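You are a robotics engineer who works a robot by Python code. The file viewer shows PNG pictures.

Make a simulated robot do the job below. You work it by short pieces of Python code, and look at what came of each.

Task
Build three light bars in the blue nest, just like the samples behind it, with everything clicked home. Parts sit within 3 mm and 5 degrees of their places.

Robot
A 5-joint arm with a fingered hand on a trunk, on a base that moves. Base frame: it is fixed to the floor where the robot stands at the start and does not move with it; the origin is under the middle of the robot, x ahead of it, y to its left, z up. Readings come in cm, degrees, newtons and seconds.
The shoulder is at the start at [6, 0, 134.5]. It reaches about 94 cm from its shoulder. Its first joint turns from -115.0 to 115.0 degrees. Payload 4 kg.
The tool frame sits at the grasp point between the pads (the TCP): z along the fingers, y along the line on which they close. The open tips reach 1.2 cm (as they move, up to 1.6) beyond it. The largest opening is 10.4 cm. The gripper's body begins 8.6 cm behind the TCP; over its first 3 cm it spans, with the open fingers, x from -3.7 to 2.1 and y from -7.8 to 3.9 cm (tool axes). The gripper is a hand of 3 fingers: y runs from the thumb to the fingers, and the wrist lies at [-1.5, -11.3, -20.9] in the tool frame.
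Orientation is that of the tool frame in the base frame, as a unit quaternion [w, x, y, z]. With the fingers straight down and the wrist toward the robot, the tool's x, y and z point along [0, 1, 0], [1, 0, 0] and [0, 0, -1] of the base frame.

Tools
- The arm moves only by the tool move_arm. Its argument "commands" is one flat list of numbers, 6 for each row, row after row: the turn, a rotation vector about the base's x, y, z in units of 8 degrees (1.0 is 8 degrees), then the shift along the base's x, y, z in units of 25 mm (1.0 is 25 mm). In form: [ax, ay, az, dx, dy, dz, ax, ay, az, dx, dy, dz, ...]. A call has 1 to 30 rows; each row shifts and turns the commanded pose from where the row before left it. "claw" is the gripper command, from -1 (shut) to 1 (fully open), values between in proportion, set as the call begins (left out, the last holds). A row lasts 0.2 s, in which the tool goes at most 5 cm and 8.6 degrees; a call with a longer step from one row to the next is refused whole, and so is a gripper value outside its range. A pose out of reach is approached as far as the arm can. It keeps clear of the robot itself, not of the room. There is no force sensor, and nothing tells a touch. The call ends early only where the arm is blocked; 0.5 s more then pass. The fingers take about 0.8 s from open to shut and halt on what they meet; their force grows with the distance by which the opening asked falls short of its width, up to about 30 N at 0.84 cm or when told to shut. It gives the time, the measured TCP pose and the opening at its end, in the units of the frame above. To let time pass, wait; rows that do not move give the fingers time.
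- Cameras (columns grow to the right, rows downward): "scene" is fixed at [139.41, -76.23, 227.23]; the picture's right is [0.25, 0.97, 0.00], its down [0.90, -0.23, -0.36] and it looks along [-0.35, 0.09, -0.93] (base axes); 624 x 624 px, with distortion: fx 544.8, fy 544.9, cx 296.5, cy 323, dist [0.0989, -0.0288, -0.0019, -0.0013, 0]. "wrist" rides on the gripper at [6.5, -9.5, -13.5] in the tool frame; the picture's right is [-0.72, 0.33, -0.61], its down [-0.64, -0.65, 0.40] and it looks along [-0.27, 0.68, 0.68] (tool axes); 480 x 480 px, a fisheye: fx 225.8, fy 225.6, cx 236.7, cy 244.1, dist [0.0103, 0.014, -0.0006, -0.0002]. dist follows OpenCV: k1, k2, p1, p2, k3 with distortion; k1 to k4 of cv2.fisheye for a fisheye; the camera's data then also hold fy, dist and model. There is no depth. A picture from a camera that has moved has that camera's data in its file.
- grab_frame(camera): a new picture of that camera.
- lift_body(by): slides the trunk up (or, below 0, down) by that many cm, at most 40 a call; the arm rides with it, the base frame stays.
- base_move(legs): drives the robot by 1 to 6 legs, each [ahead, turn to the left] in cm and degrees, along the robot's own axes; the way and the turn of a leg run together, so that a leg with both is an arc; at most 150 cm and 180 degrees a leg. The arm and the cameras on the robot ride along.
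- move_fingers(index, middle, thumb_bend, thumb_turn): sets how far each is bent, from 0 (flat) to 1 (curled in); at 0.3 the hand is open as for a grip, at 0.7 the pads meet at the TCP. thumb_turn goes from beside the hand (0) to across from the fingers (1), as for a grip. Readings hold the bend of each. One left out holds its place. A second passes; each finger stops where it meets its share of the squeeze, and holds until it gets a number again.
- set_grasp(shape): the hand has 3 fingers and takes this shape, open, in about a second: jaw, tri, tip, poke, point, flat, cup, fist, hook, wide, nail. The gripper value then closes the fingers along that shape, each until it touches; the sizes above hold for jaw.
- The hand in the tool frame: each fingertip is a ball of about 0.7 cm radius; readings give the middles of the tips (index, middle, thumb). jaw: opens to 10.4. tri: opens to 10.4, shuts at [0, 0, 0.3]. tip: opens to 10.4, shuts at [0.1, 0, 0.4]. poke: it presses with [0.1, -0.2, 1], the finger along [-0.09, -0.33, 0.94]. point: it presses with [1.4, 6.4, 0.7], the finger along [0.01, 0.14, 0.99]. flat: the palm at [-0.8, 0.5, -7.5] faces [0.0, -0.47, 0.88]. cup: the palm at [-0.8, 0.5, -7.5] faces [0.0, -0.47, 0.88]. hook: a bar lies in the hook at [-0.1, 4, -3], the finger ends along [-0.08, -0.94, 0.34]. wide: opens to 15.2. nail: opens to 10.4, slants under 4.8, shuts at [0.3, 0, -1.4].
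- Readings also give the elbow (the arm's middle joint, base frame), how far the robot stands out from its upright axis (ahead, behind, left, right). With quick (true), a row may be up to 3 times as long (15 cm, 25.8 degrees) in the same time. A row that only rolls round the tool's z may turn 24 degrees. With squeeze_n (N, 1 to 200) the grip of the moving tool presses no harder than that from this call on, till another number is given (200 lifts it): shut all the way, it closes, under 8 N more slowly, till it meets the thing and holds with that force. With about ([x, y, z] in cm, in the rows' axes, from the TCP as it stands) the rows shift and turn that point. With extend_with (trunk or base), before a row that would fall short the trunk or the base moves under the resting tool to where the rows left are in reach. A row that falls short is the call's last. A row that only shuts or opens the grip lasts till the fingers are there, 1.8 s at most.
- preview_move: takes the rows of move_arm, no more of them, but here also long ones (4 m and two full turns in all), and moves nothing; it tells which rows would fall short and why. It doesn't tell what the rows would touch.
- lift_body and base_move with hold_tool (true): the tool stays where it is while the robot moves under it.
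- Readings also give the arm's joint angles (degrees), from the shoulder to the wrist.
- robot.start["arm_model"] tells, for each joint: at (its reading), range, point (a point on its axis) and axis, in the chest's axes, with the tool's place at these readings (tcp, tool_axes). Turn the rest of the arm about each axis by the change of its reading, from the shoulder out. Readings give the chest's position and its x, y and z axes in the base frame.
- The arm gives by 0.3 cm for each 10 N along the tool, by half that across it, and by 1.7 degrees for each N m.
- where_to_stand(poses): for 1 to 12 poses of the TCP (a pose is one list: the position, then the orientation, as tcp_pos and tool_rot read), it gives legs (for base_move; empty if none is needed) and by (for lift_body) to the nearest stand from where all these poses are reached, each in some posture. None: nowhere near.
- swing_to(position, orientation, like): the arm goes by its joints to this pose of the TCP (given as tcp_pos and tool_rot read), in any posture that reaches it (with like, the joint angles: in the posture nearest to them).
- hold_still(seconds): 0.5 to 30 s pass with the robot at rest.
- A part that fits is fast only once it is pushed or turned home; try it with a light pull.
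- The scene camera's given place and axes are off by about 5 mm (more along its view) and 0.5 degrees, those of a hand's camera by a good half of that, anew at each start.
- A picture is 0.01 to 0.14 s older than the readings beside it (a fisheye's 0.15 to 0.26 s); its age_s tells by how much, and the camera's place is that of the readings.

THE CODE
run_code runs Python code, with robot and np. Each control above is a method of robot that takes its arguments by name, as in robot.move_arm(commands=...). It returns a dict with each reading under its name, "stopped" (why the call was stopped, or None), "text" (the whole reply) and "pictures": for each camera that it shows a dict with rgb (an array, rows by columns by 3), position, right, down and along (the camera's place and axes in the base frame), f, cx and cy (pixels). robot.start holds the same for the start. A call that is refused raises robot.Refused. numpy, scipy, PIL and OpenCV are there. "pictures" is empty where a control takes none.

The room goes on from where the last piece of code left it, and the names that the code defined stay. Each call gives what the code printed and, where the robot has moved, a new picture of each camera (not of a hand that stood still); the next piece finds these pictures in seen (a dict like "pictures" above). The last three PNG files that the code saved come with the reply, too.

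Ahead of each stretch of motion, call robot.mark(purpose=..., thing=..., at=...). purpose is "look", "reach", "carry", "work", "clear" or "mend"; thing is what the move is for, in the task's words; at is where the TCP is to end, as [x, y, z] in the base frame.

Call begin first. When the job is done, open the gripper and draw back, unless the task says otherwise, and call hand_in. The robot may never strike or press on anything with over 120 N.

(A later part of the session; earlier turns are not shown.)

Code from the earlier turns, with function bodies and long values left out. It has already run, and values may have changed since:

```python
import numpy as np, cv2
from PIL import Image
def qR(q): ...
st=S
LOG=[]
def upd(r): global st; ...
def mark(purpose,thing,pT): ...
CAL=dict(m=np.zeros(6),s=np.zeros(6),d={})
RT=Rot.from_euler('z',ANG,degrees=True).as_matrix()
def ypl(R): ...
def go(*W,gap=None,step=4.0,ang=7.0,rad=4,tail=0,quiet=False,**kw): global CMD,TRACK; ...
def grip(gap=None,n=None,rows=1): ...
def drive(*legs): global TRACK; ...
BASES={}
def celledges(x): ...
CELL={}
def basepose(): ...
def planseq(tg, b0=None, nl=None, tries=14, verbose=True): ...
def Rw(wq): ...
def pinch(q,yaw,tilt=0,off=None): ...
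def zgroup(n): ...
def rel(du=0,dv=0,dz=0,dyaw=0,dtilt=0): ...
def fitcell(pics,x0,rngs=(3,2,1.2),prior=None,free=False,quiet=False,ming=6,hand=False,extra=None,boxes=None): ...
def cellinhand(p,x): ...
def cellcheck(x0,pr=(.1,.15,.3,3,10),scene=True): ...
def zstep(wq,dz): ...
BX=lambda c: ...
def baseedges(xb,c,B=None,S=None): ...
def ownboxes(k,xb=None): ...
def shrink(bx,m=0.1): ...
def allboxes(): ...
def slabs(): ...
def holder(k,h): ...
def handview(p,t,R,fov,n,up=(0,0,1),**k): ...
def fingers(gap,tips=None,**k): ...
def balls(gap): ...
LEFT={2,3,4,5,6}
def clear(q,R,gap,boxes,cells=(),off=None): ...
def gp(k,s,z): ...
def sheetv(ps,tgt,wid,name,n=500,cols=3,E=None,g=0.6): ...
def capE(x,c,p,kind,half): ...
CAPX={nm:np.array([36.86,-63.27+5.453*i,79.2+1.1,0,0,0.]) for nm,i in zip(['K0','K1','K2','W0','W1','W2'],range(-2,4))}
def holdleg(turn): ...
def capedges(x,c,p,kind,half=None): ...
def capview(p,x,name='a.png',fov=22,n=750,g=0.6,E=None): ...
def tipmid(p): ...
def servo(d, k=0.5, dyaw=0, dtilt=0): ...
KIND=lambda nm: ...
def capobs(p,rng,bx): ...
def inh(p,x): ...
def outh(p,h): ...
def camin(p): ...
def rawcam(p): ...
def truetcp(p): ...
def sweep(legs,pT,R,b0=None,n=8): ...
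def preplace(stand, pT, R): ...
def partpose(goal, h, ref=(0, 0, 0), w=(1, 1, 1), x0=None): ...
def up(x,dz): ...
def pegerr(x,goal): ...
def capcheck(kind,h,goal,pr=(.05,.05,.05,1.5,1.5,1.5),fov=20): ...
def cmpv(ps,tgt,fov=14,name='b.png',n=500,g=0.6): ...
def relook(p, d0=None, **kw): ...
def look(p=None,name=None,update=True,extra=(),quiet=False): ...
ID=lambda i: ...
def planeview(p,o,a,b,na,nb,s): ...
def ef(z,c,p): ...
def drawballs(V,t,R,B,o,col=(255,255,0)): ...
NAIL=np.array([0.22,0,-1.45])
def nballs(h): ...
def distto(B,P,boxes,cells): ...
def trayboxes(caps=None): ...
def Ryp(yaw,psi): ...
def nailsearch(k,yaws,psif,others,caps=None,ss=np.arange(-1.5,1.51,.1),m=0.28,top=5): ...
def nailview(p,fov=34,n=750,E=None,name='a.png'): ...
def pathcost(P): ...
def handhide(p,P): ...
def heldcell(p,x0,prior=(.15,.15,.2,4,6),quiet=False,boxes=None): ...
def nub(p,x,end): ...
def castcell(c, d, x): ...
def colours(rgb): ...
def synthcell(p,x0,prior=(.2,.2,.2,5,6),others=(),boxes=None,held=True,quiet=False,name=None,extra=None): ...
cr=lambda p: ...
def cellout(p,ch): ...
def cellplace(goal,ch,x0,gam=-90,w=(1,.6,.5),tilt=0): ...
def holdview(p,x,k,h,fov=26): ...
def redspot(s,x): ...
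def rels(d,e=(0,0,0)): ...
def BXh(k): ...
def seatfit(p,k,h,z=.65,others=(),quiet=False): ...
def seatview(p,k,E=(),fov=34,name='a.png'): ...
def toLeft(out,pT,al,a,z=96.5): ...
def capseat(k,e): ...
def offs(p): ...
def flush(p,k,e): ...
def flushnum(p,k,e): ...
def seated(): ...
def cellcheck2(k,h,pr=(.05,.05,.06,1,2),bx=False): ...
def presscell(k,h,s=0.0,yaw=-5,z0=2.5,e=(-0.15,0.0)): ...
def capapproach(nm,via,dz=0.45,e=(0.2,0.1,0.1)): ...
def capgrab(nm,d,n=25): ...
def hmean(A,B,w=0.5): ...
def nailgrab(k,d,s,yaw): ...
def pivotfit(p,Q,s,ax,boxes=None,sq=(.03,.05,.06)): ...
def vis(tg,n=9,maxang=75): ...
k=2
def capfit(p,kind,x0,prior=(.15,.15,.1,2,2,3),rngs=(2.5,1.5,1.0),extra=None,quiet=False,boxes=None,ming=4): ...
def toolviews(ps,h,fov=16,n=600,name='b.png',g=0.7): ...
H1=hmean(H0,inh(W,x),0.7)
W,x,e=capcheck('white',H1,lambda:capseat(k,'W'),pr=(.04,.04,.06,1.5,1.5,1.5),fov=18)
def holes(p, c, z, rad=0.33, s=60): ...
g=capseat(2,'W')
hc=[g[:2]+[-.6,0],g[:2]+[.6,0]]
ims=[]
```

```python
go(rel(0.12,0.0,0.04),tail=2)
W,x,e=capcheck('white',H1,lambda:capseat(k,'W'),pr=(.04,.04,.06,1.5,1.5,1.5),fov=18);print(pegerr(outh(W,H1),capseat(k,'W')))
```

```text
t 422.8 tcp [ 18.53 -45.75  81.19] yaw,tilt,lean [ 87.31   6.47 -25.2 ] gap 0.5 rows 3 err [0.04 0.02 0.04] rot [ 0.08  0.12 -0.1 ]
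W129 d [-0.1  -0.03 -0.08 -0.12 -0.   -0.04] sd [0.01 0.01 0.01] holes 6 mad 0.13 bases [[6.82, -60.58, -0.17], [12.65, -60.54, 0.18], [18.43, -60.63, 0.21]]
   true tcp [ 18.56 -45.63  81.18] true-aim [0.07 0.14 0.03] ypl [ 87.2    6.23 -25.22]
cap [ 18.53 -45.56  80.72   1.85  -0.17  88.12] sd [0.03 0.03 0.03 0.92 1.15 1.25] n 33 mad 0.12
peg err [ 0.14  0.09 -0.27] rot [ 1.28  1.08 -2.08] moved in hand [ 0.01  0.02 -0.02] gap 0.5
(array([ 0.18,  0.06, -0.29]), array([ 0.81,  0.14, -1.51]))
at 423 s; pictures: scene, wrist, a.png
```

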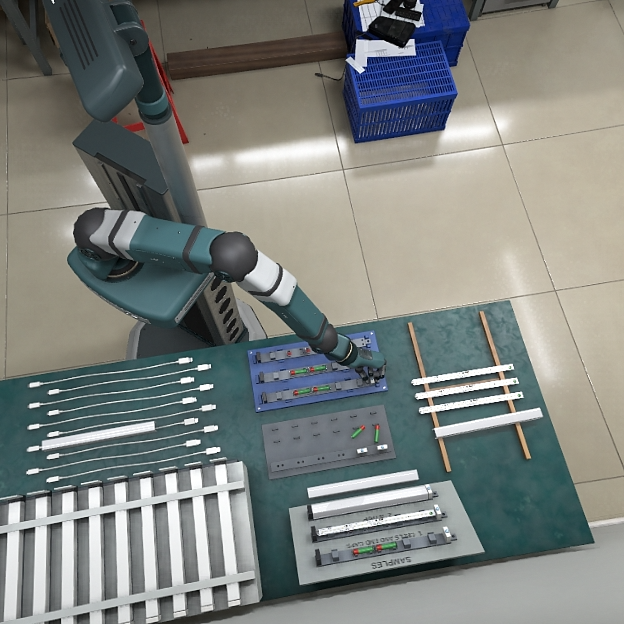

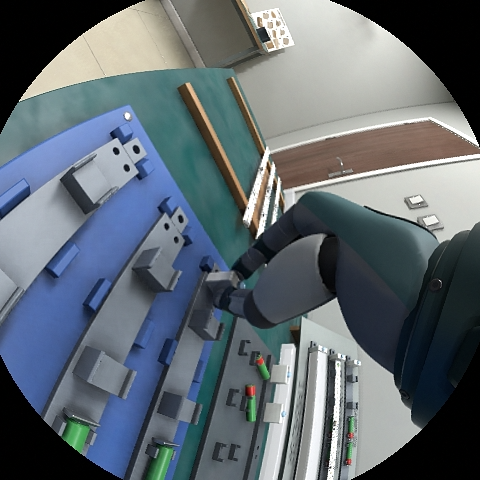

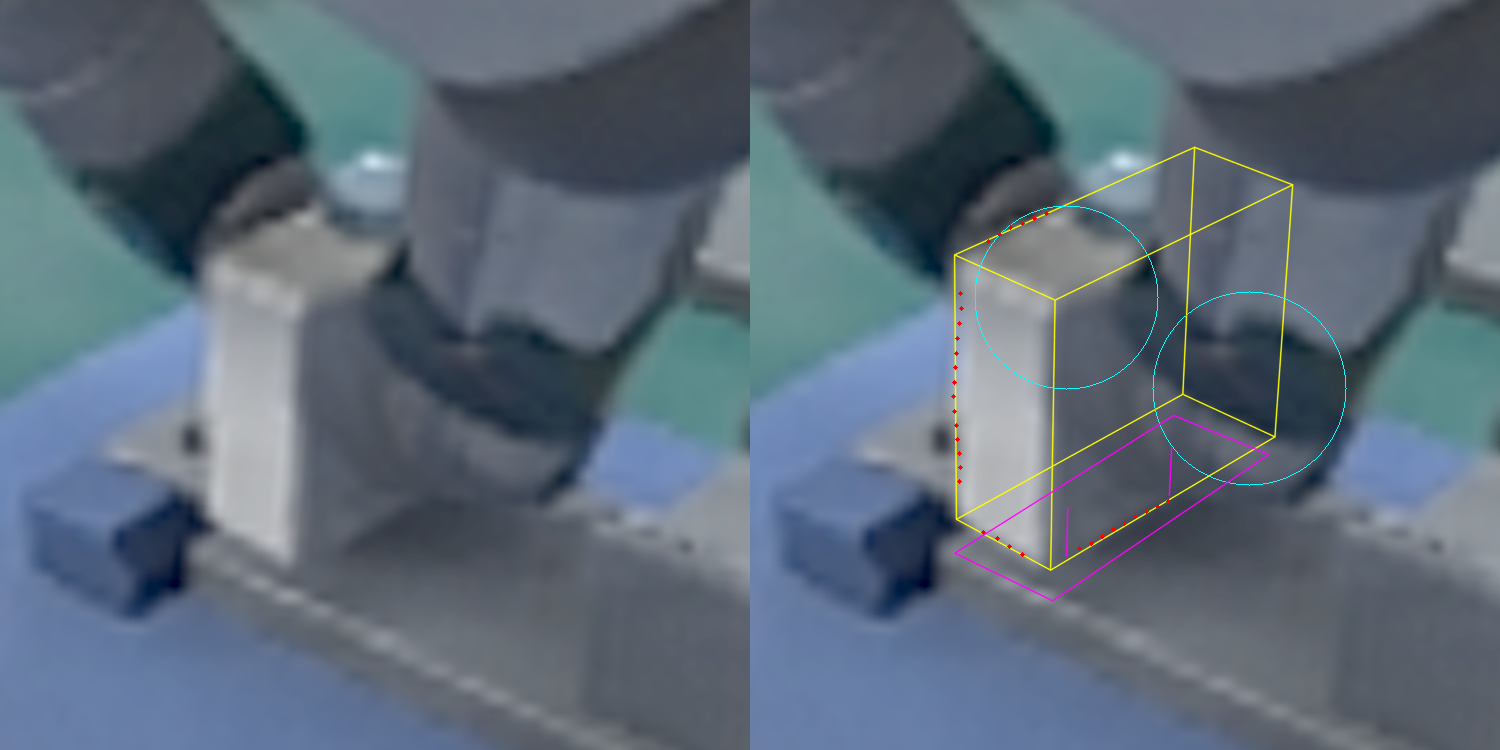

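```python
mark('work','white end cap',capseat(k,'W')[:3]+[0,0,.3])
go(rel(-0.04,0,-1.45),step=0.4,tail=1)
Wp,x,e=capcheck('white',H1,lambda:capseat(k,'W'),pr=(.08,.06,.2,1.5,1.5,1.5),fov=18);print(pegerr(outh(Wp,H1),capseat(k,'W')),st['fingertips'])
```

```text
t 424.1 tcp [ 18.44 -45.71  80.85] yaw,tilt,lean [ 87.43   6.94 -25.54] gap 0.49 rows 6 err [-0.01  0.06  1.15] rot [ 0.53 -0.35 -0.03]
W130 d [ 0.03  0.01 -0.03 -0.14 -0.12 -0.18] sd [0.01 0.01 0.01] holes 6 mad 0.13 bases [[6.82, -60.59, -0.17], [12.65, -60.56, 0.18], [18.42, -60.64, 0.26]]
   true tcp [ 18.54 -45.59  80.81] true-aim [0.09 0.17 1.1 ] ypl [ 87.27   6.87 -25.53]
cap [ 18.54 -45.52  80.55   0.71  -0.84  88.46] sd [0.05 0.04 0.04 0.95 1.34 1.4 ] n 27 mad 0.15
peg err [ 0.18  0.14 -0.44] rot [ 0.99 -0.08 -1.77] moved in hand [-0.09  0.04 -0.19] gap 0.49
(array([ 0.18,  0.14, -0.65]), array([ 1.44, -0.19, -1.5 ])) [[0.11, 0.69, 0.33], [-0.89, -0.2, -5.82], [-0.05, -0.97, 0.16]]
at 424 s; pictures: scene, wrist, a.png
```

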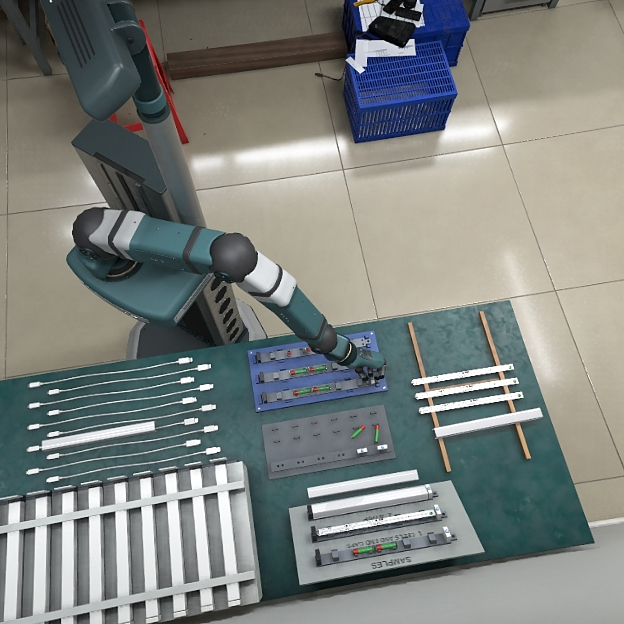

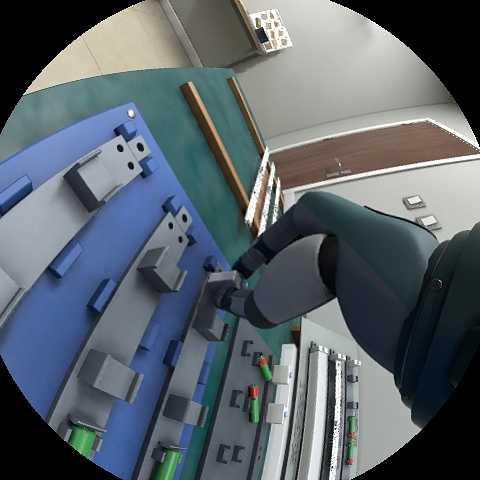

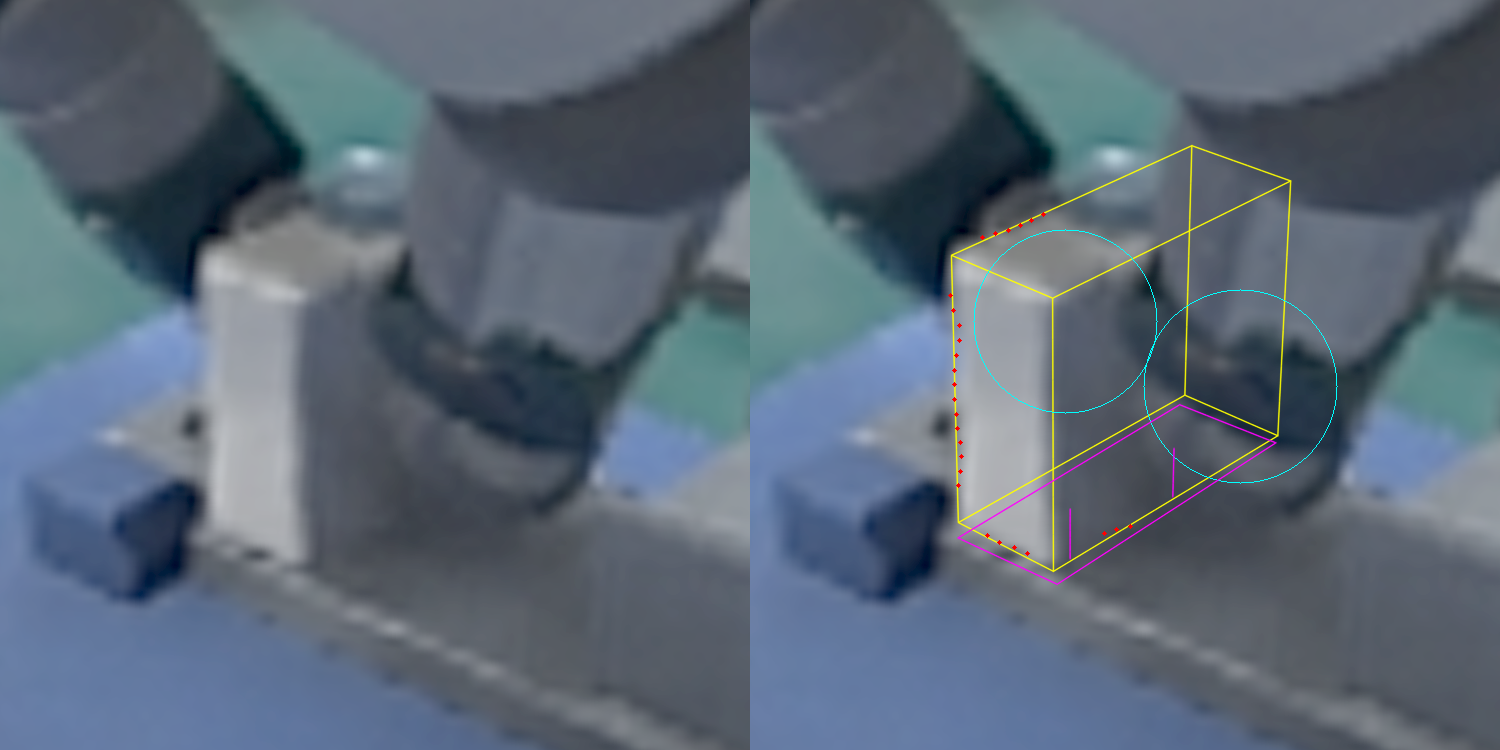

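```python
go(rel(0,0,1.55),step=0.6,tail=2)
W=look(update=False);x=capfit(W,'white',outh(W,inh(Wp,x)),prior=(.08,.06,.2,1.5,1.5,1.5));print(pegerr(x,capseat(k,'W')))
cmpv([Wp,W],capseat(k,'W')[:3]+[-.5,-.5,-.8],fov=22,n=850)
```

```text
t 425.4 tcp [ 18.45 -45.77  81.24] yaw,tilt,lean [ 87.34   6.58 -25.19] gap 0.46 rows 6 err [-0.01 -0.01 -0.02] rot [ 0.19  0.11 -0.07]
W131 d [ 0.02  0.04 -0.09 -0.04 -0.07 -0.13] sd [0.01 0.01 0.01] holes 6 mad 0.15 bases [[6.82, -60.59, -0.14], [12.65, -60.55, 0.21], [18.44, -60.51, 0.22]]
   true tcp [ 18.49 -45.61  81.22] true-aim [ 0.03  0.16 -0.05] ypl [ 87.25   6.4  -25.23]
cap [ 18.49 -45.55  80.83  -0.45  -0.48  88.05] sd [0.04 0.04 0.04 0.87 1.23 1.34] n 31 mad 0.10
(array([ 0.14,  0.1 , -0.16]), array([ 0.02, -0.59, -2.18]))
at 425 s; pictures: scene, wrist, b.png
```

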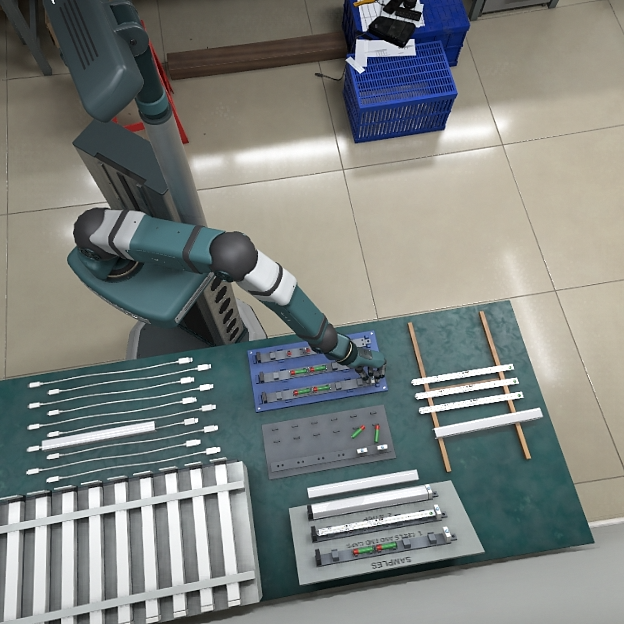

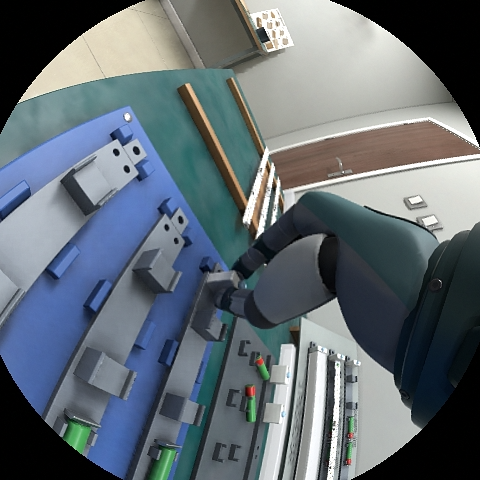

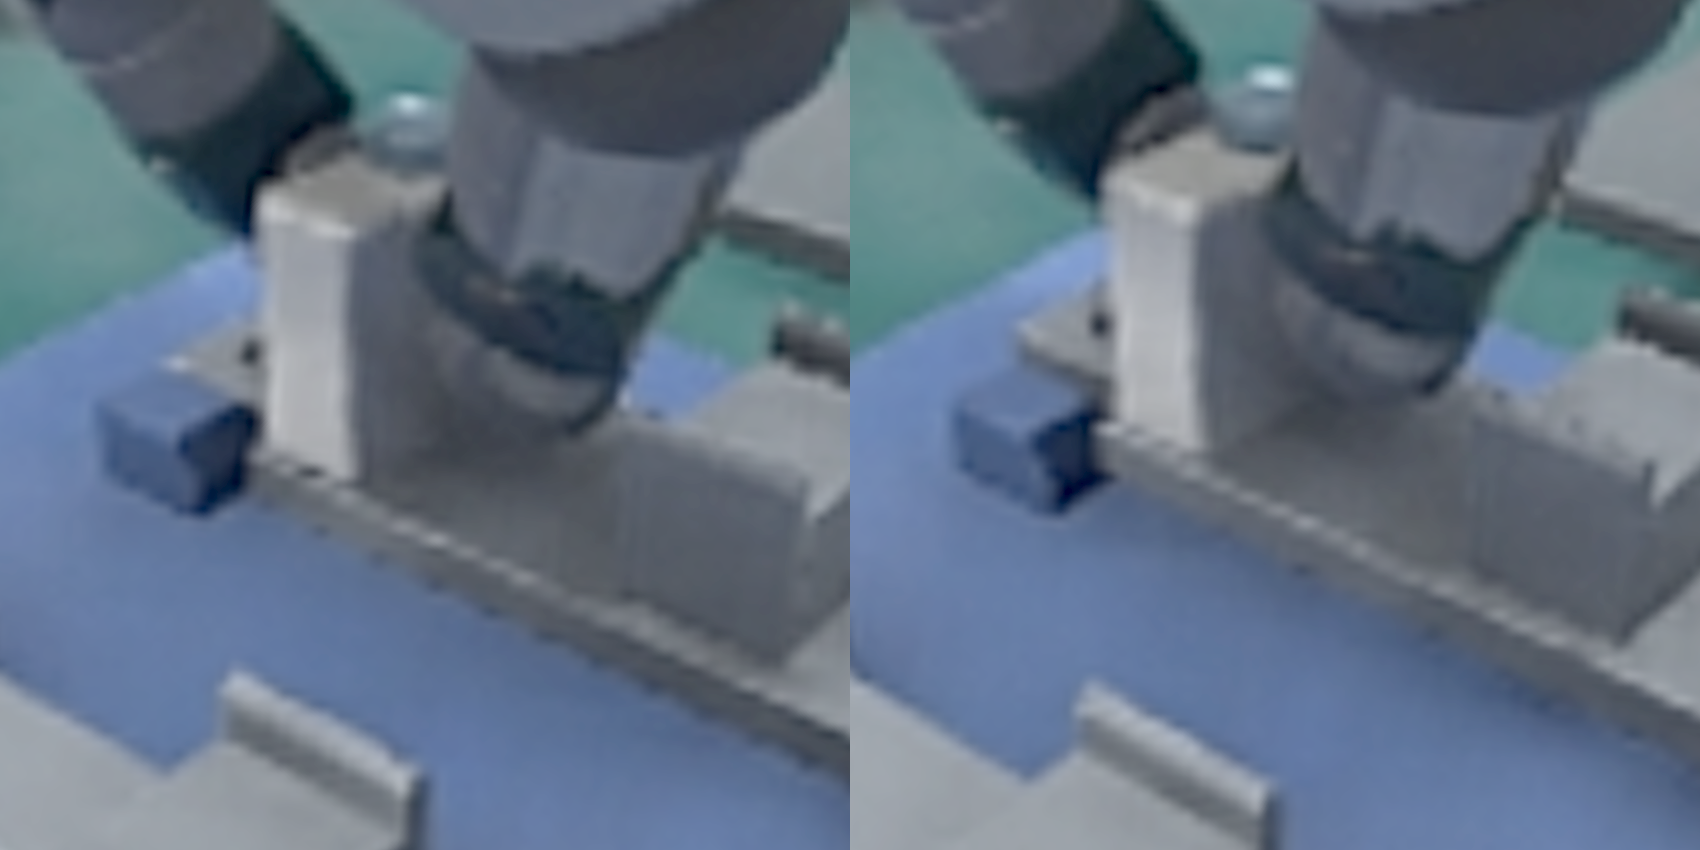

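```python
mark('clear','white end cap',capseat(k,'W')[:3]+[0,0,6])
go(rel(0,0,-0.4),tail=1,quiet=True)
grip(1.9,n=30)
go(rel(0,0,6),step=2.5)
W=look();x=capfit(W,'white',capseat(k,'W'),prior=(.1,.1,.15,2,2,3));print(pegerr(x,capseat(k,'W')));capview(W,x,fov=18)
for al in (55,58):
    r=nailsearch(6,[72,76,80,84,88,92],lambda y:y-al,[5],top=8)
    print({y:np.round(max([t for t in r if t[1]==y and abs(t[2])<1.01]),2).tolist() for y in [72,76,80,84,88,92]})
```

```text
t 427.2 tcp [ 18.49 -45.88  80.9 ] [ 87.34   6.58 -25.19] gap 1.9 bend [0.61, 0.94, 0.62, 1.0] tips [[-0.01, 1.68, 0.39], [-0.91, -0.39, -4.89], [0.06, -1.68, 0.25]]
t 428.4 tcp [ 18.54 -45.63  87.08] yaw,tilt,lean [ 87.34   6.58 -25.19] gap 1.84 rows 4 err [0.08 0.14 0.21] rot [ 0.18  0.02 -0.08]
W132 d [-0.12  0.09 -0.4  -0.04 -0.08 -0.02] sd [0.01 0.02 0.01] holes 6 mad 0.09 bases [[6.8, -60.58, -0.08], [12.65, -60.55, 0.2], [18.43, -60.61, 0.22]]
   true tcp [ 18.46 -45.65  86.57] true-aim [-0.    0.12 -0.3 ] ypl [ 87.36   6.48 -25.24]
cap [ 18.4  -45.62  80.63   1.51  -0.15  89.47] sd [0.06 0.05 0.06 1.03 1.06 0.9 ] n 47 mad 0.14
(array([ 0.01,  0.06, -0.36]), array([ 1.06,  0.86, -0.75]))
6 [[0.85, 92.0, -1.3, 1.6], [0.82, 88.0, -1.4, 1.56], [0.82, 92.0, -1.4, 1.6], [0.8, 92.0, -1.2, 1.6], [0.79, 88.0, -1.3, 1.56], [0.75, 92.0, -1.1, 1.6], [0.73, 88.0, -1.2, 1.56], [0.73, 92.0, -1.5, 1.6]]
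{72: [0.08, 72.0, -1.0, 1.5], 76: [0.22, 76.0, -1.0, 1.5], 80: [0.36, 80.0, -1.0, 1.52], 84: [0.52, 84.0, -1.0, 1.54], 88: [0.62, 88.0, -1.0, 1.56], 92: [0.7, 92.0, -1.0, 1.6]}
6 [[0.89, 92.0, -1.3, 1.6], [0.88, 92.0, -1.2, 1.6], [0.84, 88.0, -1.3, 1.56], [0.82, 92.0, -1.1, 1.6], [0.8, 92.0, -1.4, 1.6], [0.78, 88.0, -1.2, 1.56], [0.77, 92.0, -1.0, 1.6], [0.74, 88.0, -1.4, 1.56]]
{72: [0.03, 72.0, -0.9, 1.5], 76: [0.23, 76.0, -1.0, 1.5], 80: [0.38, 80.0, -1.0, 1.52], 84: [0.54, 84.0, -1.0, 1.54], 88: [0.67, 88.0, -1.0, 1.56], 92: [0.77, 92.0, -1.0, 1.6]}
at 428 s; pictures: scene, wrist, a.png
```

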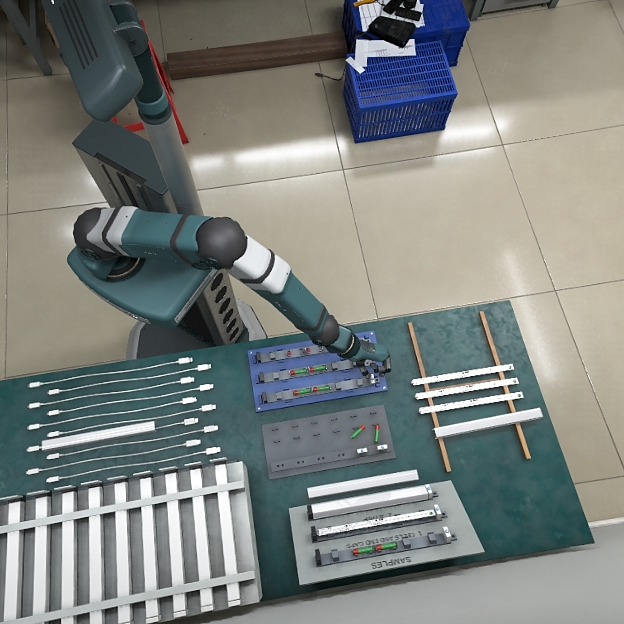

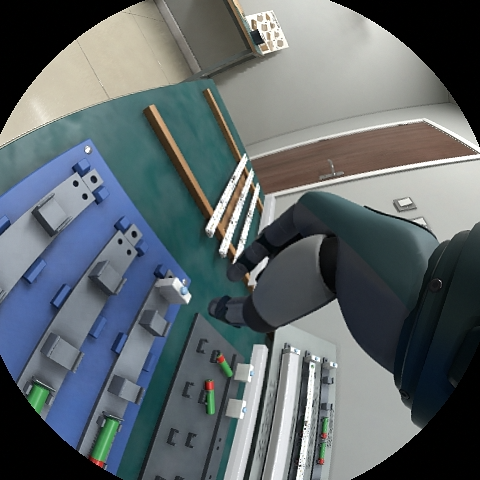

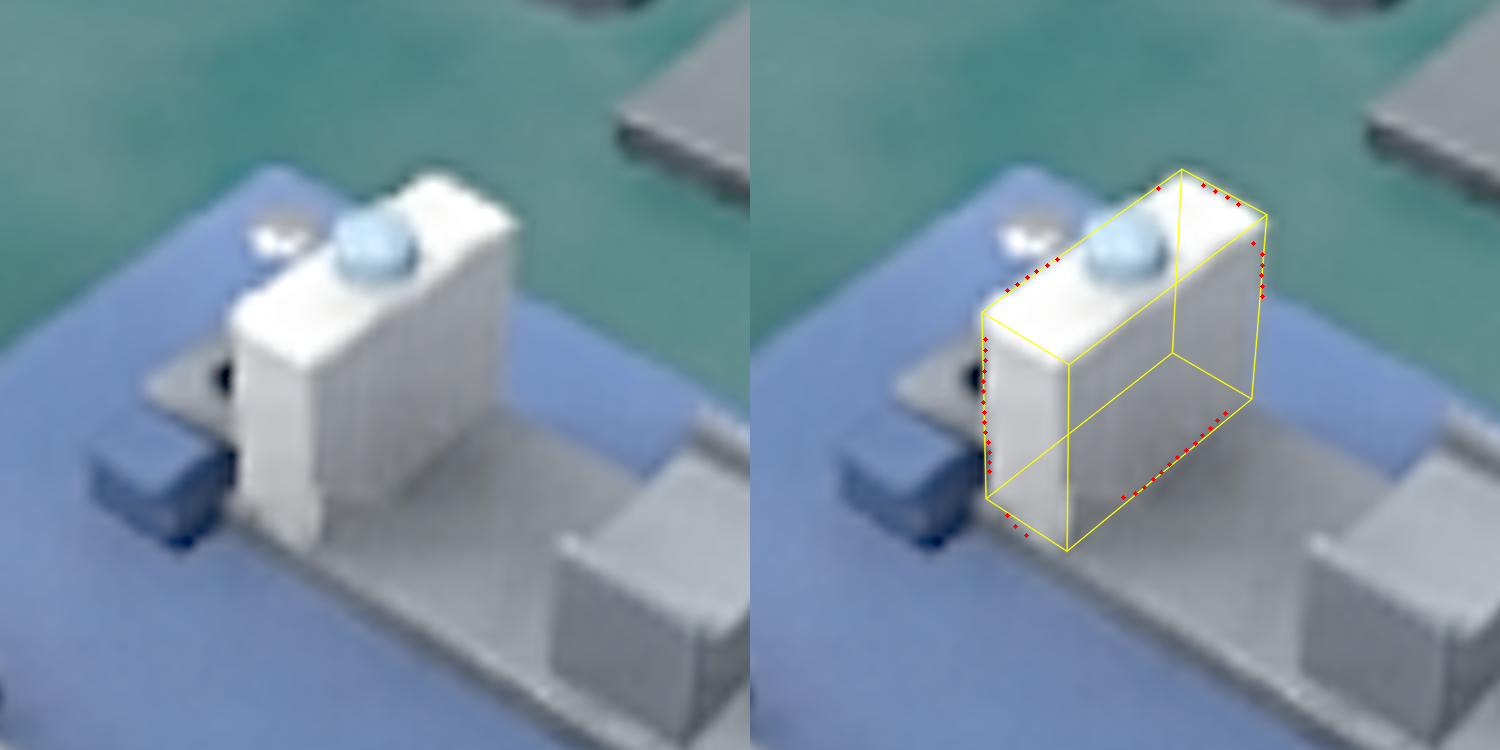

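```python
import io,contextlib
ys=[80,84,88,92]
with contextlib.redirect_stdout(io.StringIO()): r=nailsearch(6,ys,lambda y:y-56,[5])
for y in ys: print(y,[(s,round([t[0] for t in r if t[1]==y and abs(t[2]-s)<.01][0],2)) for s in(-1,-.8,-.6,-.4,-.2,0)])
print(basepose())
for y6,p6 in ((86,30),(88,32),(88,33)):
    out=planseq([(gp(6,-0.6,80.9),y6,p6),(holder(0,'B')+[0,0,2],180,180+p6),(CAPX['W1'][:3]+[0,0,.7],0,27)],nl=[1,2,1])
x6=fitcell([ID('W121'),ID('W122'),ID('W132')],CELL[6],hand=True);x5=fitcell([ID('W121'),ID('W122'),ID('W132')],CELL[5],hand=True)
```

```text
80 [(-1, np.float64(0.37)), (-0.8, np.float64(0.25)), (-0.6, np.float64(0.13)), (-0.4, np.float64(0.01)), (-0.2, np.float64(-0.11)), (0, np.float64(-0.23))]
84 [(-1, np.float64(0.52)), (-0.8, np.float64(0.4)), (-0.6, np.float64(0.28)), (-0.4, np.float64(0.15)), (-0.2, np.float64(0.03)), (0, np.float64(-0.09))]
88 [(-1, np.float64(0.63)), (-0.8, np.float64(0.52)), (-0.6, np.float64(0.41)), (-0.4, np.float64(0.31)), (-0.2, np.float64(0.19)), (0, np.float64(0.06))]
92 [(-1, np.float64(0.72)), (-0.8, np.float64(0.61)), (-0.6, np.float64(0.5)), (-0.4, np.float64(0.39)), (-0.2, np.float64(0.28)), (0, np.float64(0.17))]
[ -20.06 -101.25  -41.43]
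cost 117.7
  legs [[6.7, 0.7]] stand [ -15.   -105.66  -40.76] al 56 off -0.50 s 62.4 q 97 pen 1.17
  legs [[-20.2, -35.6], [-50.1, -16.4]] stand [-30.05 -38.96 -92.84] al -30 off 0.00 s 56.0 q 63 pen 0.00
  legs [[-27.2, 4.3]] stand [-29.73 -11.74 -88.51] al -27 off 0.08 s 61.8 q 62 pen 0.00
cost 115.1
  legs [[6.6, -1.5]] stand [ -15.13 -105.71  -42.93] al 56 off -0.44 s 62.3 q 99 pen 0.84
  legs [[-20.9, -34.4], [-50.7, -15.2]] stand [-29.86 -37.57 -92.51] al -32 off 0.00 s 56.9 q 61 pen 0.00
  legs [[-25.8, 4.4]] stand [-29.72 -11.76 -88.12] al -27 off 0.08 s 61.7 q 61 pen 0.00
cost 108.4
  legs [[5.6, -2.9]] stand [ -15.98 -105.04  -44.38] al 55 off -0.12 s 62.2 q 99 pen 0.03
  legs [[-21.0, -33.7], [-50.5, -14.7]] stand [-30.   -36.68 -92.76] al -33 off 0.00 s 57.8 q 60 pen 0.00
  legs [[-24.9, 4.3]] stand [-29.73 -11.74 -88.5 ] al -27 off 0.08 s 61.8 q 62 pen 0.00
cell [ 32.84 -47.21  79.14 162.09  -3.1 ] sd [0.01 0.   0.02 0.11 0.32] n [42, 41, 28] mad 0.28
cell [ 31.52 -52.04  79.1  121.45  -1.43] sd [0.01 0.01 0.01 0.12 0.2 ] n [41, 41, 39] mad 0.21
at 428 s; pictures: none, as the robot has not moved
```

```python
CELL[6]=np.r_[x6[:2],79.13,x6[3],-1];CELL[5]=np.r_[x5[:2],79.13,x5[3],-1]
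for i in ('W88','W89','W90','W91','W92','W109','W110','W111','W112','W113'):
    p=ID(i);print(i,p['st']['finger_gap'],p['st']['fingertips'],tipmid(p),ypl(qR(p['st']['tool_rot'])))
print(CELL)
```

```text
W88 8.95 [[-0.01, 5.79, 0.23], [-0.79, -0.34, -4.69], [0.04, -5.86, 0.06]] [ 15.18 -76.37  86.07] [ 93.34   4.21 -26.78]
W89 2.46 [[0.24, 1.81, -1.41], [-0.93, -0.46, -4.74], [0.17, -2.03, -1.66]] [ 28.85 -61.18  80.82] [ 89.05  -0.05 -24.99]
W90 2.62 [[0.14, 2.06, -1.39], [-0.8, -0.32, -4.68], [0.2, -2.06, -1.49]] [ 28.99 -60.94  79.48] [ 89.05  -0.05 -25.1 ]
W91 1.37 [[0.3, 1.12, -1.37], [-0.8, -0.32, -4.68], [0.21, -1.8, -1.48]] [ 28.88 -61.21  79.47] [ 89.08   0.06 -25.09]
W92 0.57 [[0.43, 0.56, -1.43], [-0.8, -0.24, -5.95], [0.28, -1.51, -1.45]] [ 28.76 -61.45  79.5 ] [ 89.05  -0.05 -25.1 ]
W109 2.15 [[0.29, 1.73, -1.43], [-0.89, -0.35, -4.84], [0.19, -1.76, -1.52]] [ 32.27 -70.82  80.94] [ 89.    -0.17 -27.  ]
W110 2.37 [[0.19, 1.78, -1.41], [-0.88, -0.41, -4.82], [0.2, -1.88, -1.52]] [ 32.37 -70.69  79.49] [ 88.94   0.08 -26.98]
W111 0.59 [[0.37, 0.72, -1.38], [-0.92, -0.42, -5.14], [0.32, -1.4, -1.51]] [ 32.24 -70.96  79.47] [ 88.86   0.22 -26.97]
W112 0.58 [[0.48, 0.64, -1.26], [-0.9, -0.4, -5.26], [0.28, -1.53, -1.52]] [ 32.31 -71.32  82.66] [ 88.92  -0.03 -27.1 ]
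W113 0.45 [[0.48, 0.64, -1.26], [-0.89, -0.41, -5.48], [0.28, -1.53, -1.52]] [ 18.57 -54.28  88.36] [ 15.47   0.11 -27.04]
{1: array([ 28.68, -74.28,  79.75,  -0.79,  -0.7 ]), 2: array([ 31.6 , -71.04,  79.15, 193.8 ,   0.  ]), 3: array([ 29.7 , -65.86,  79.15,   1.  ,   0.  ]), 4: array([ 29.68, -60.55,  79.15,  31.  ,   0.  ]), 5: array([ 31.52, -52.04,  79.13, 121.45,  -1.  ]), 6: array([ 32.84, -47.21,  79.13, 162.09,  -1.  ])}
at 428 s; pictures: none, as the robot has not moved
```

```python
kc=6;s=-0.75;yaw=87
mark('reach','cell',gp(kc,s,80.9))
out=planseq([(gp(6,s,80.9),yaw,32),(holder(0,'B')+[0,0,2],180,212)],nl=[1,2])
upd(robot.set_grasp(shape='nail'))
drive(*out[0][0]);print(basepose())
wq=pinch(gp(kc,s,80.9)-[0.15,0.1,0],yaw,0,off=NAIL);print(np.round(wq,2),ypl(RT@Rw(wq)))
go(zstep(wq,4),wq,gap=2.1,tail=2,rad=3,squeeze_n=30)
W=look();xc=fitcell([W],CELL[kc],prior=(.1,.1,.03,2,1),hand=True);nailview(W,E=celledges(xc));print(tipmid(W),gp(kc,s,79.48),st['fingertips'],offs(W))
```

```text
cost 81.0
  legs [[5.8, -1.8]] stand [ -15.79 -105.13  -43.24] al 55 off -0.18 s 62.3 q 98 pen 0.12
  legs [[-19.9, -44.1], [-45.6, -8.0]] stand [-22.8  -41.9  -95.42] al -32 off 0.07 s 48.9 q 63 pen 0.00
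t 431.1 tcpT [ 24.42 -50.77  87.13] al,th,ph,off [59.03 49.57 33.79 -0.19] gap 10.0 shT [ -11.42 -108.96  118.51] head -43.03 q [-102.2, 58.2, 0.0, 89.5, 0.0, -17.2, -33.8]
[ -15.72 -104.87  -43.03]
[ 34.3  -47.58  79.74  45.67  42.61] [ 87.     0.   -28.97]
t 433.0 tcp [ 34.47 -47.51  79.84] yaw,tilt,lean [ 86.97  -0.13 -29.03] gap 2.25 rows 7 err [0.17 0.08 0.1 ] rot [-0.13 -0.06 -0.03]
W133 d [ 0.02 -0.04 -0.06 -0.14 -0.1  -0.02] sd [0.01 0.02 0.01] holes 0 mad 0.09 bases [[6.81, -60.58, -0.13], [12.65, -60.55, 0.19], [18.45, -60.62, 0.17]]
   true tcp [ 34.59 -47.46  79.87] true-aim [0.3  0.12 0.13] ypl [ 87.03  -0.15 -29.11]
cell [ 32.76 -47.19  79.12 162.66  -0.9 ] sd [0.03 0.03 0.03 0.52 0.45] n [32] mad 0.12
[ 33.75 -47.54  80.99] [ 33.55 -47.44  79.48] [[0.15, 1.77, -1.28], [-0.92, -0.27, -4.76], [0.23, -2.03, -1.5]] [0.3  0.12 0.13]
at 433 s; pictures: scene, wrist, a.png
```

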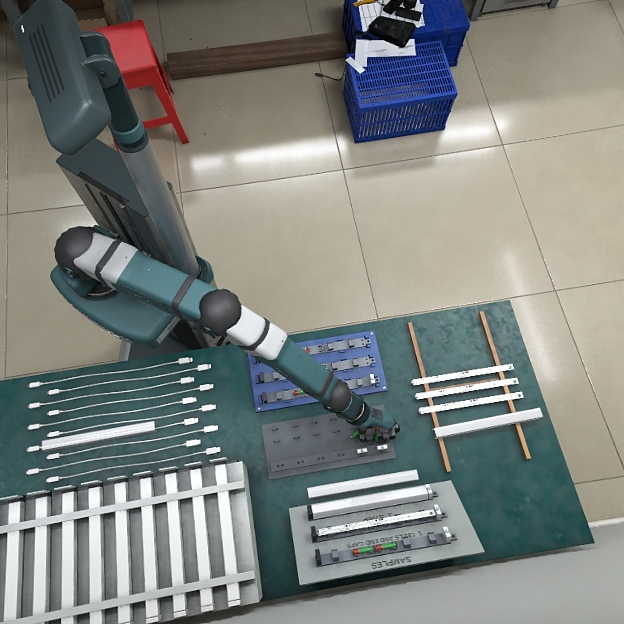

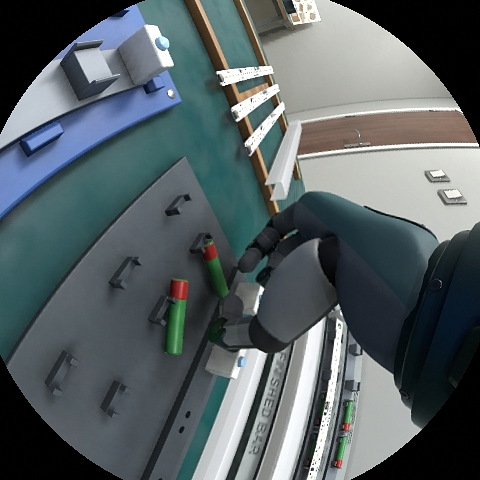

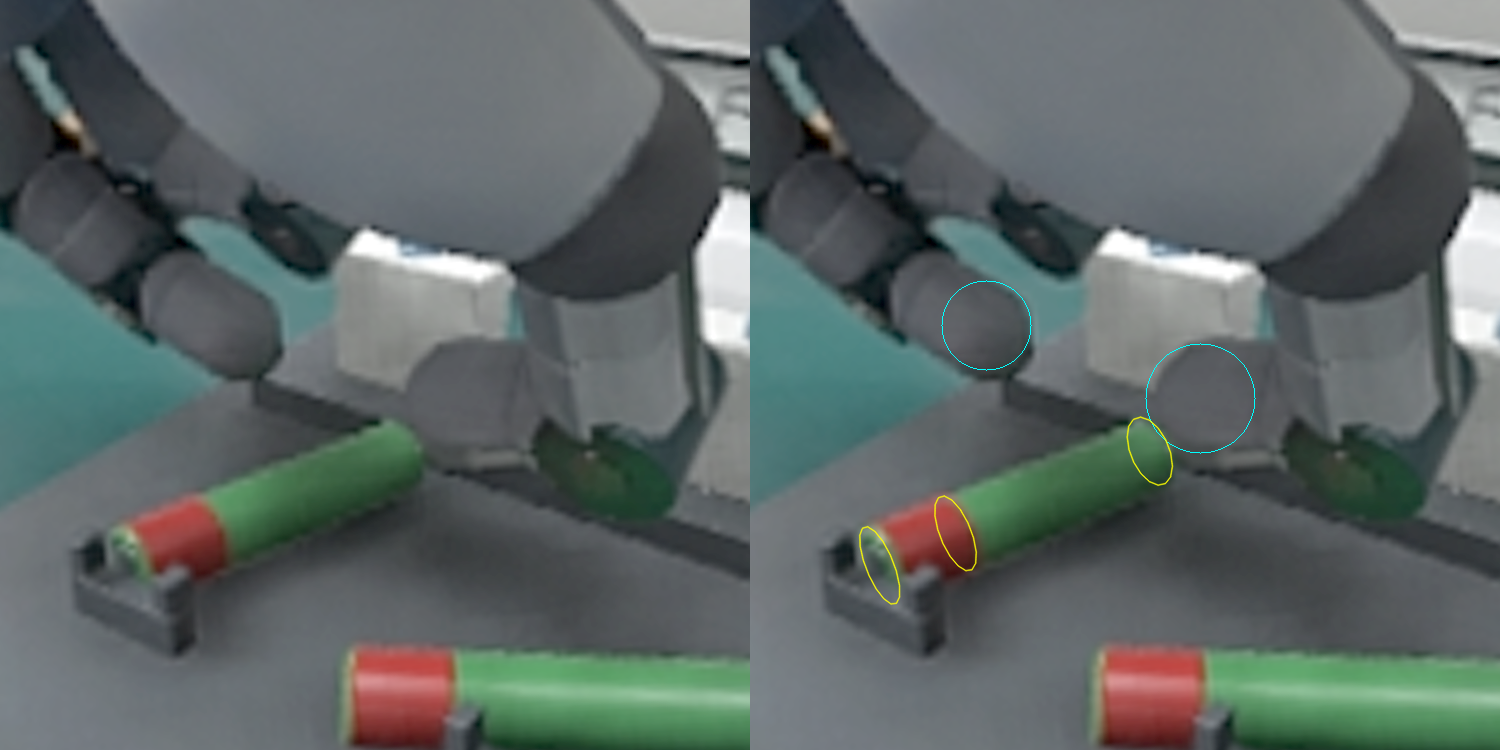

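```python
CELL[kc]=np.r_[(xc[:2]+CELL[kc][:2])/2,79.13,xc[3],0]
d=gp(kc,s,79.5)-tipmid(W)+[0.05,-0.05,0.03];print(d)
W,xc=nailgrab(kc,d,s,yaw)
```

```text
[-0.18  0.07 -1.46]
t 434.2 tcp [ 34.31 -47.36  78.34] yaw,tilt,lean [ 87.1   -0.05 -28.91] gap 2.12 rows 4 err [0.19 0.15 0.06] rot [-0.06 -0.13  0.1 ]
[ 33.44 -47.35  79.49] [0.26 0.15 0.06]
t 436.2 tcp [ 34.36 -47.52  78.41] [ 87.07  -0.16 -28.92] gap 0.52 bend [0.75, 0.99, 0.5, 1.0] tips [[0.37, 0.86, -1.43], [-0.95, -0.39, -5.63], [0.26, -1.27, -1.52]]
W135 d [-0.07  0.05  0.05 -0.03 -0.08 -0.04] sd [0.01 0.01 0.01] holes 0 mad 0.08 bases [[6.81, -60.58, -0.13], [12.65, -60.55, 0.19], [18.46, -60.61, 0.13]]
   true tcp [ 34.4  -47.4   78.43] true-aim [0.28 0.1  0.07] ypl [ 87.08  -0.14 -28.99]
cell [ 32.9  -47.53  79.1  165.72  -4.04] sd [0.03 0.03 0.02 0.73 0.54]
[ 33.4  -47.55  79.57] [[0.37, 0.86, -1.43], [-0.95, -0.39, -5.63], [0.26, -1.27, -1.52]]
at 436 s; pictures: scene, wrist, a.png
```

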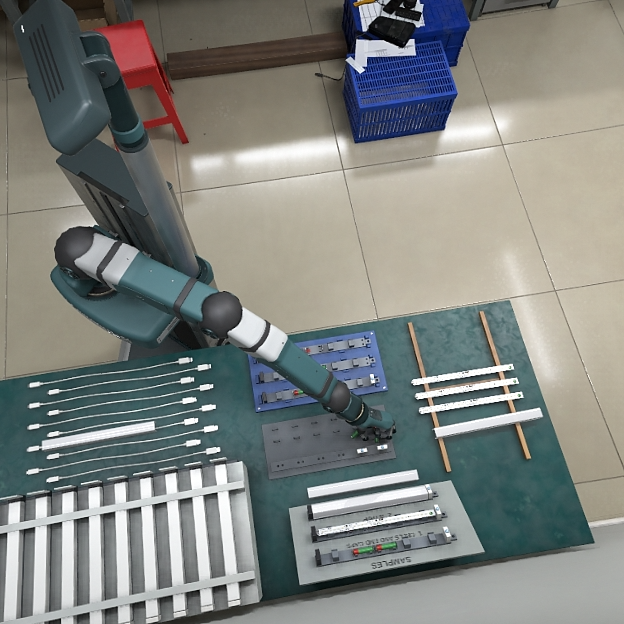

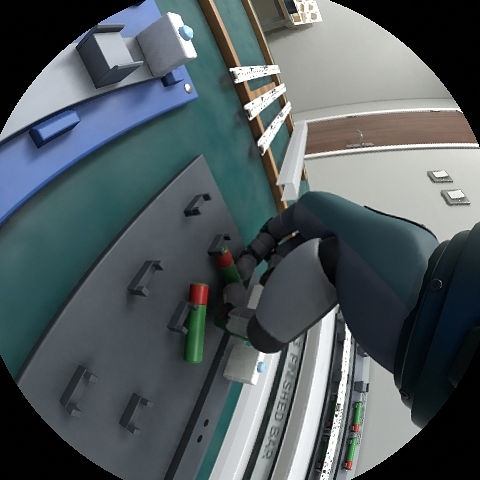

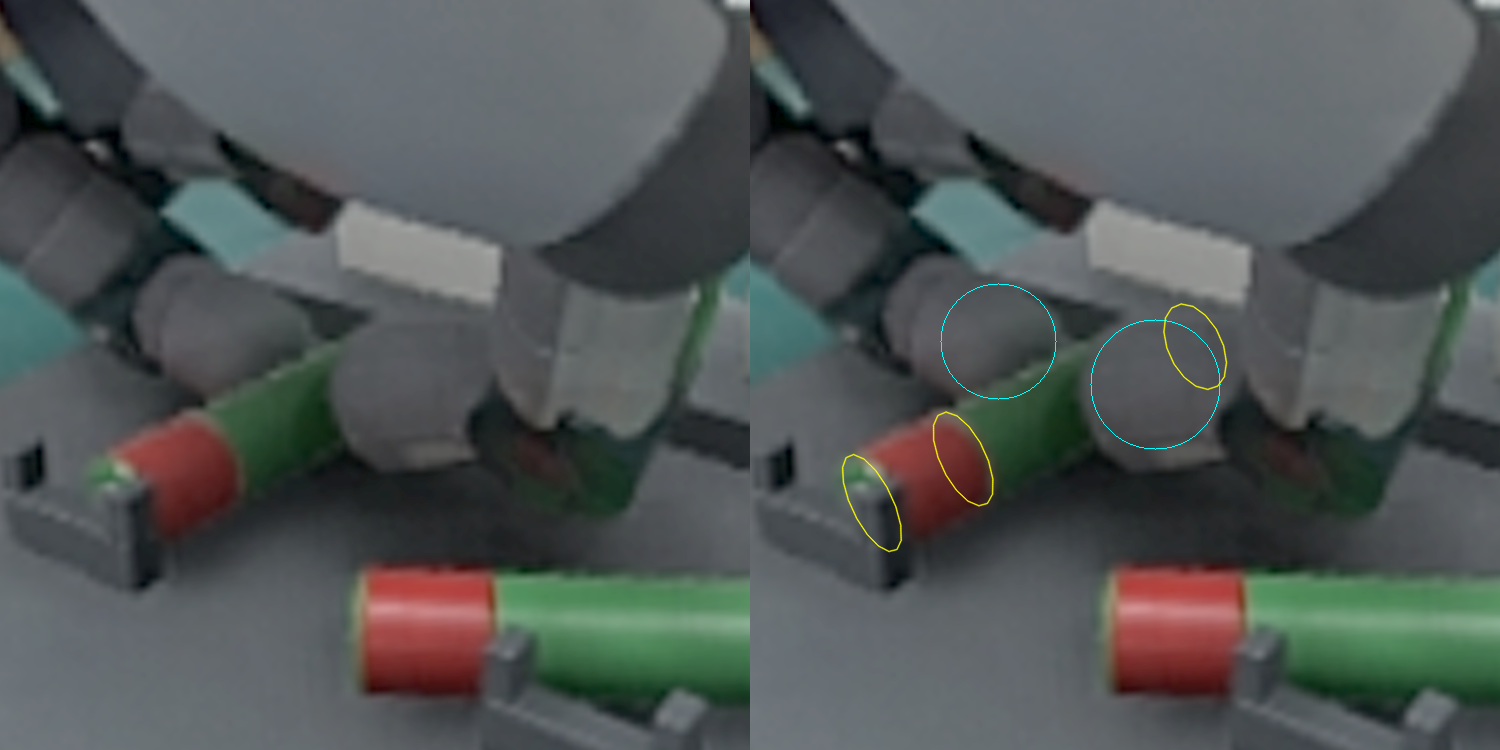

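```python
CH=cellinhand(W,xc);Wg=W;xg=xc.copy()
mark('carry','cell',holder(0,'B')+[0,0,1])
go(rel(0.1,0,3.4),step=0.8,tail=1)
LEFT.discard(6) if isinstance(LEFT,set) else None
W=look();xc=synthcell(W,cellout(W,CH),prior=(.2,.2,.15,8,10),others=[CELL[5]]);nailview(W,E=celledges(xc),fov=28);print(tipmid(W),xc[:3]-tipmid(W),st['fingertips'],st['finger_gap'])
```

```text
t 438.0 tcp [ 34.23 -47.24  81.87] yaw,tilt,lean [ 87.24   0.03 -28.91] gap 0.49 rows 7 err [0.01 0.26 0.1 ] rot [ 0.03 -0.06  0.24]
W136 d [ 0.01 -0.05 -0.12  0.01 -0.16 -0.05] sd [0.01 0.01 0.01] holes 0 mad 0.08 bases [[6.81, -60.58, -0.13], [12.65, -60.55, 0.19], [18.45, -60.63, 0.15]]
   true tcp [ 34.24 -47.34  81.8 ] true-aim [0.02 0.15 0.03] ypl [ 87.17  -0.05 -29.03]
cell [ 32.76 -47.41  82.14 167.8  -17.26] sd [0.05 0.04 0.04 0.91 0.81]
[ 33.21 -47.56  82.83] [-0.45  0.15 -0.68] [[0.51, 0.72, -1.27], [-0.97, -0.12, -5.9], [0.26, -1.27, -1.52]] 0.49
at 438 s; pictures: scene, wrist, a.png
```

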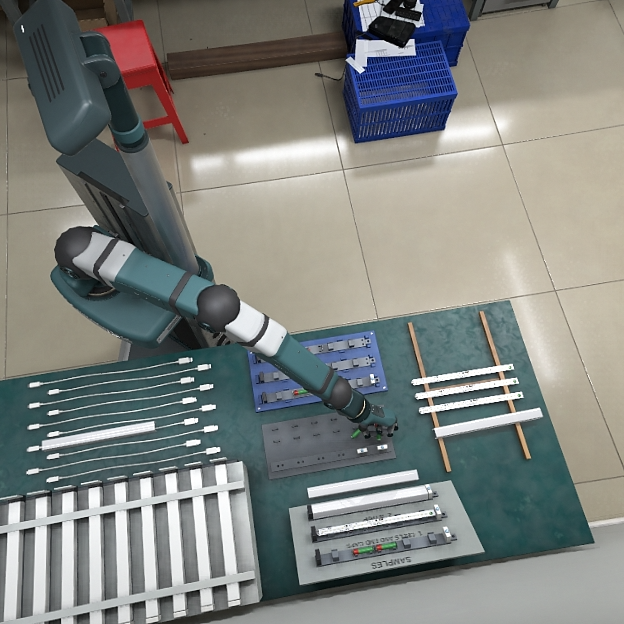

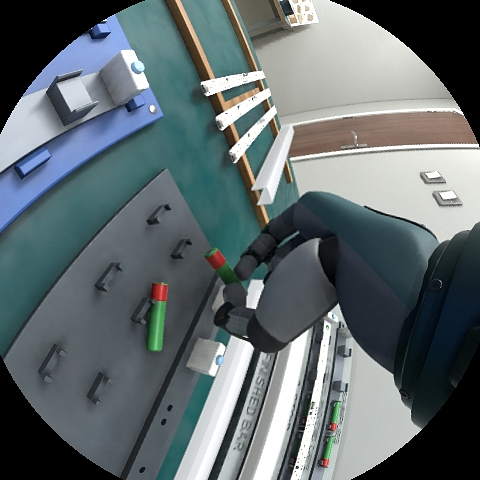

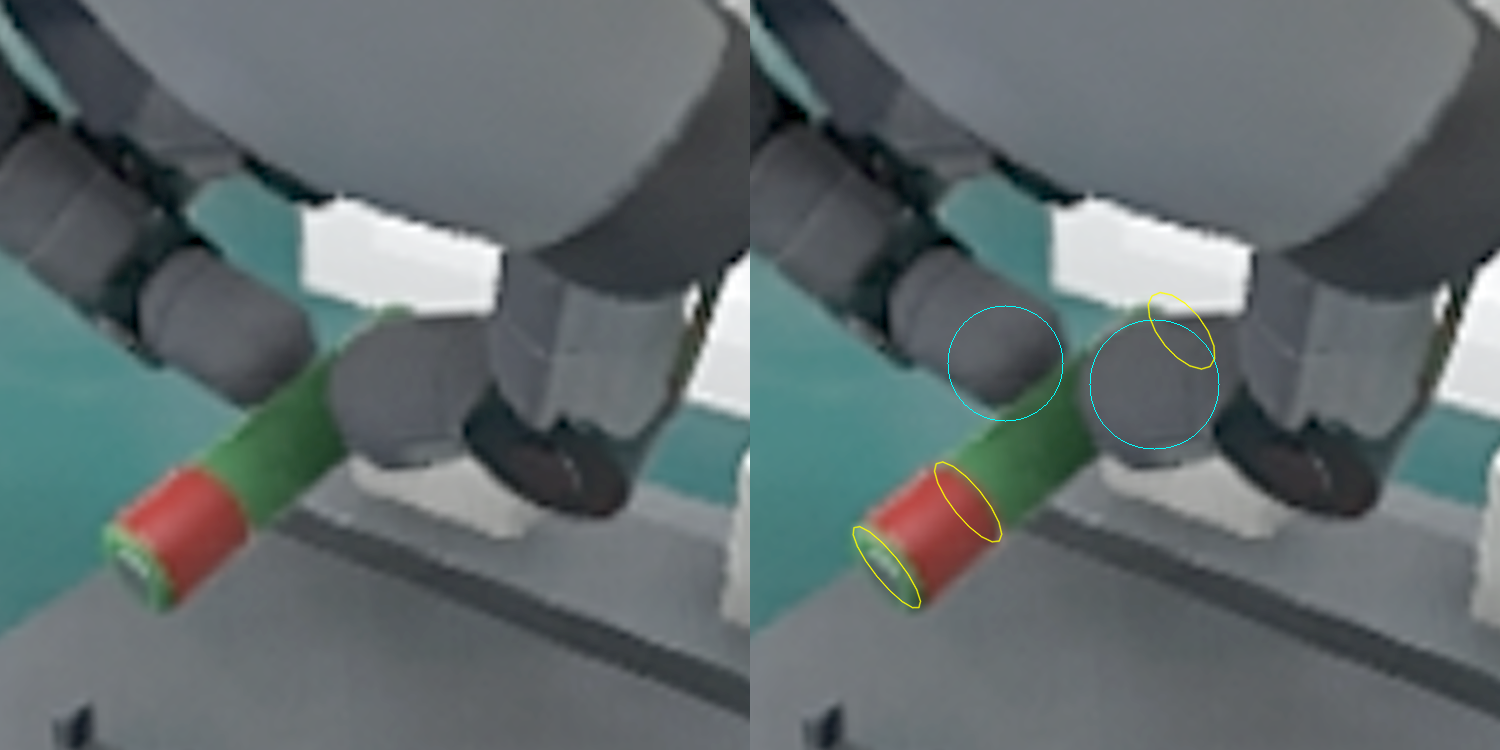

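```python
for g0 in (165,169,173,177):
    xx=synthcell(W,np.r_[xc[:3],g0,-17],prior=(.3,.3,.3,.05,10),others=[CELL[5]],quiet=True);t,R=truetcp(W);ch=cellinhand(W,xx)
    tm=R.T@(tipmid(W)-t);s_=(tm-ch[0])@ch[1]
    print(g0,xx,'s %.2f'%s_,'axis point minus tips (tool)',ch[0]+s_*ch[1]-tm,'axis',ch[1],getattr(synthcell,'cost',None))
t,R=truetcp(Wg);ch=cellinhand(Wg,xg);tm=R.T@(tipmid(Wg)-t);s_=(tm-ch[0])@ch[1];print('at grasp',s_,ch[0]+s_*ch[1]-tm,ch[1])
```

```text
165 [ 32.86 -47.37  82.11 165.01 -19.51] s -0.61 axis point minus tips (tool) [0.08 0.05 0.54] axis [ 0.97  0.2  -0.16] None
169 [ 32.76 -47.37  82.11 169.   -16.31] s -0.65 axis point minus tips (tool) [0.11 0.08 0.55] axis [ 0.97  0.14 -0.22] None
173 [ 32.68 -47.36  82.09 172.99 -12.84] s -0.70 axis point minus tips (tool) [0.16 0.13 0.57] axis [ 0.96  0.07 -0.28] None
177 [ 32.61 -47.31  82.04 176.98  -9.47] s -0.73 axis point minus tips (tool) [0.22 0.22 0.64] axis [ 0.94  0.   -0.33] None
at grasp -0.5216225719047213 [ 0.2  -0.1   0.39] [ 0.89  0.2  -0.41]
at 438 s; pictures: none, as the robot has not moved
```

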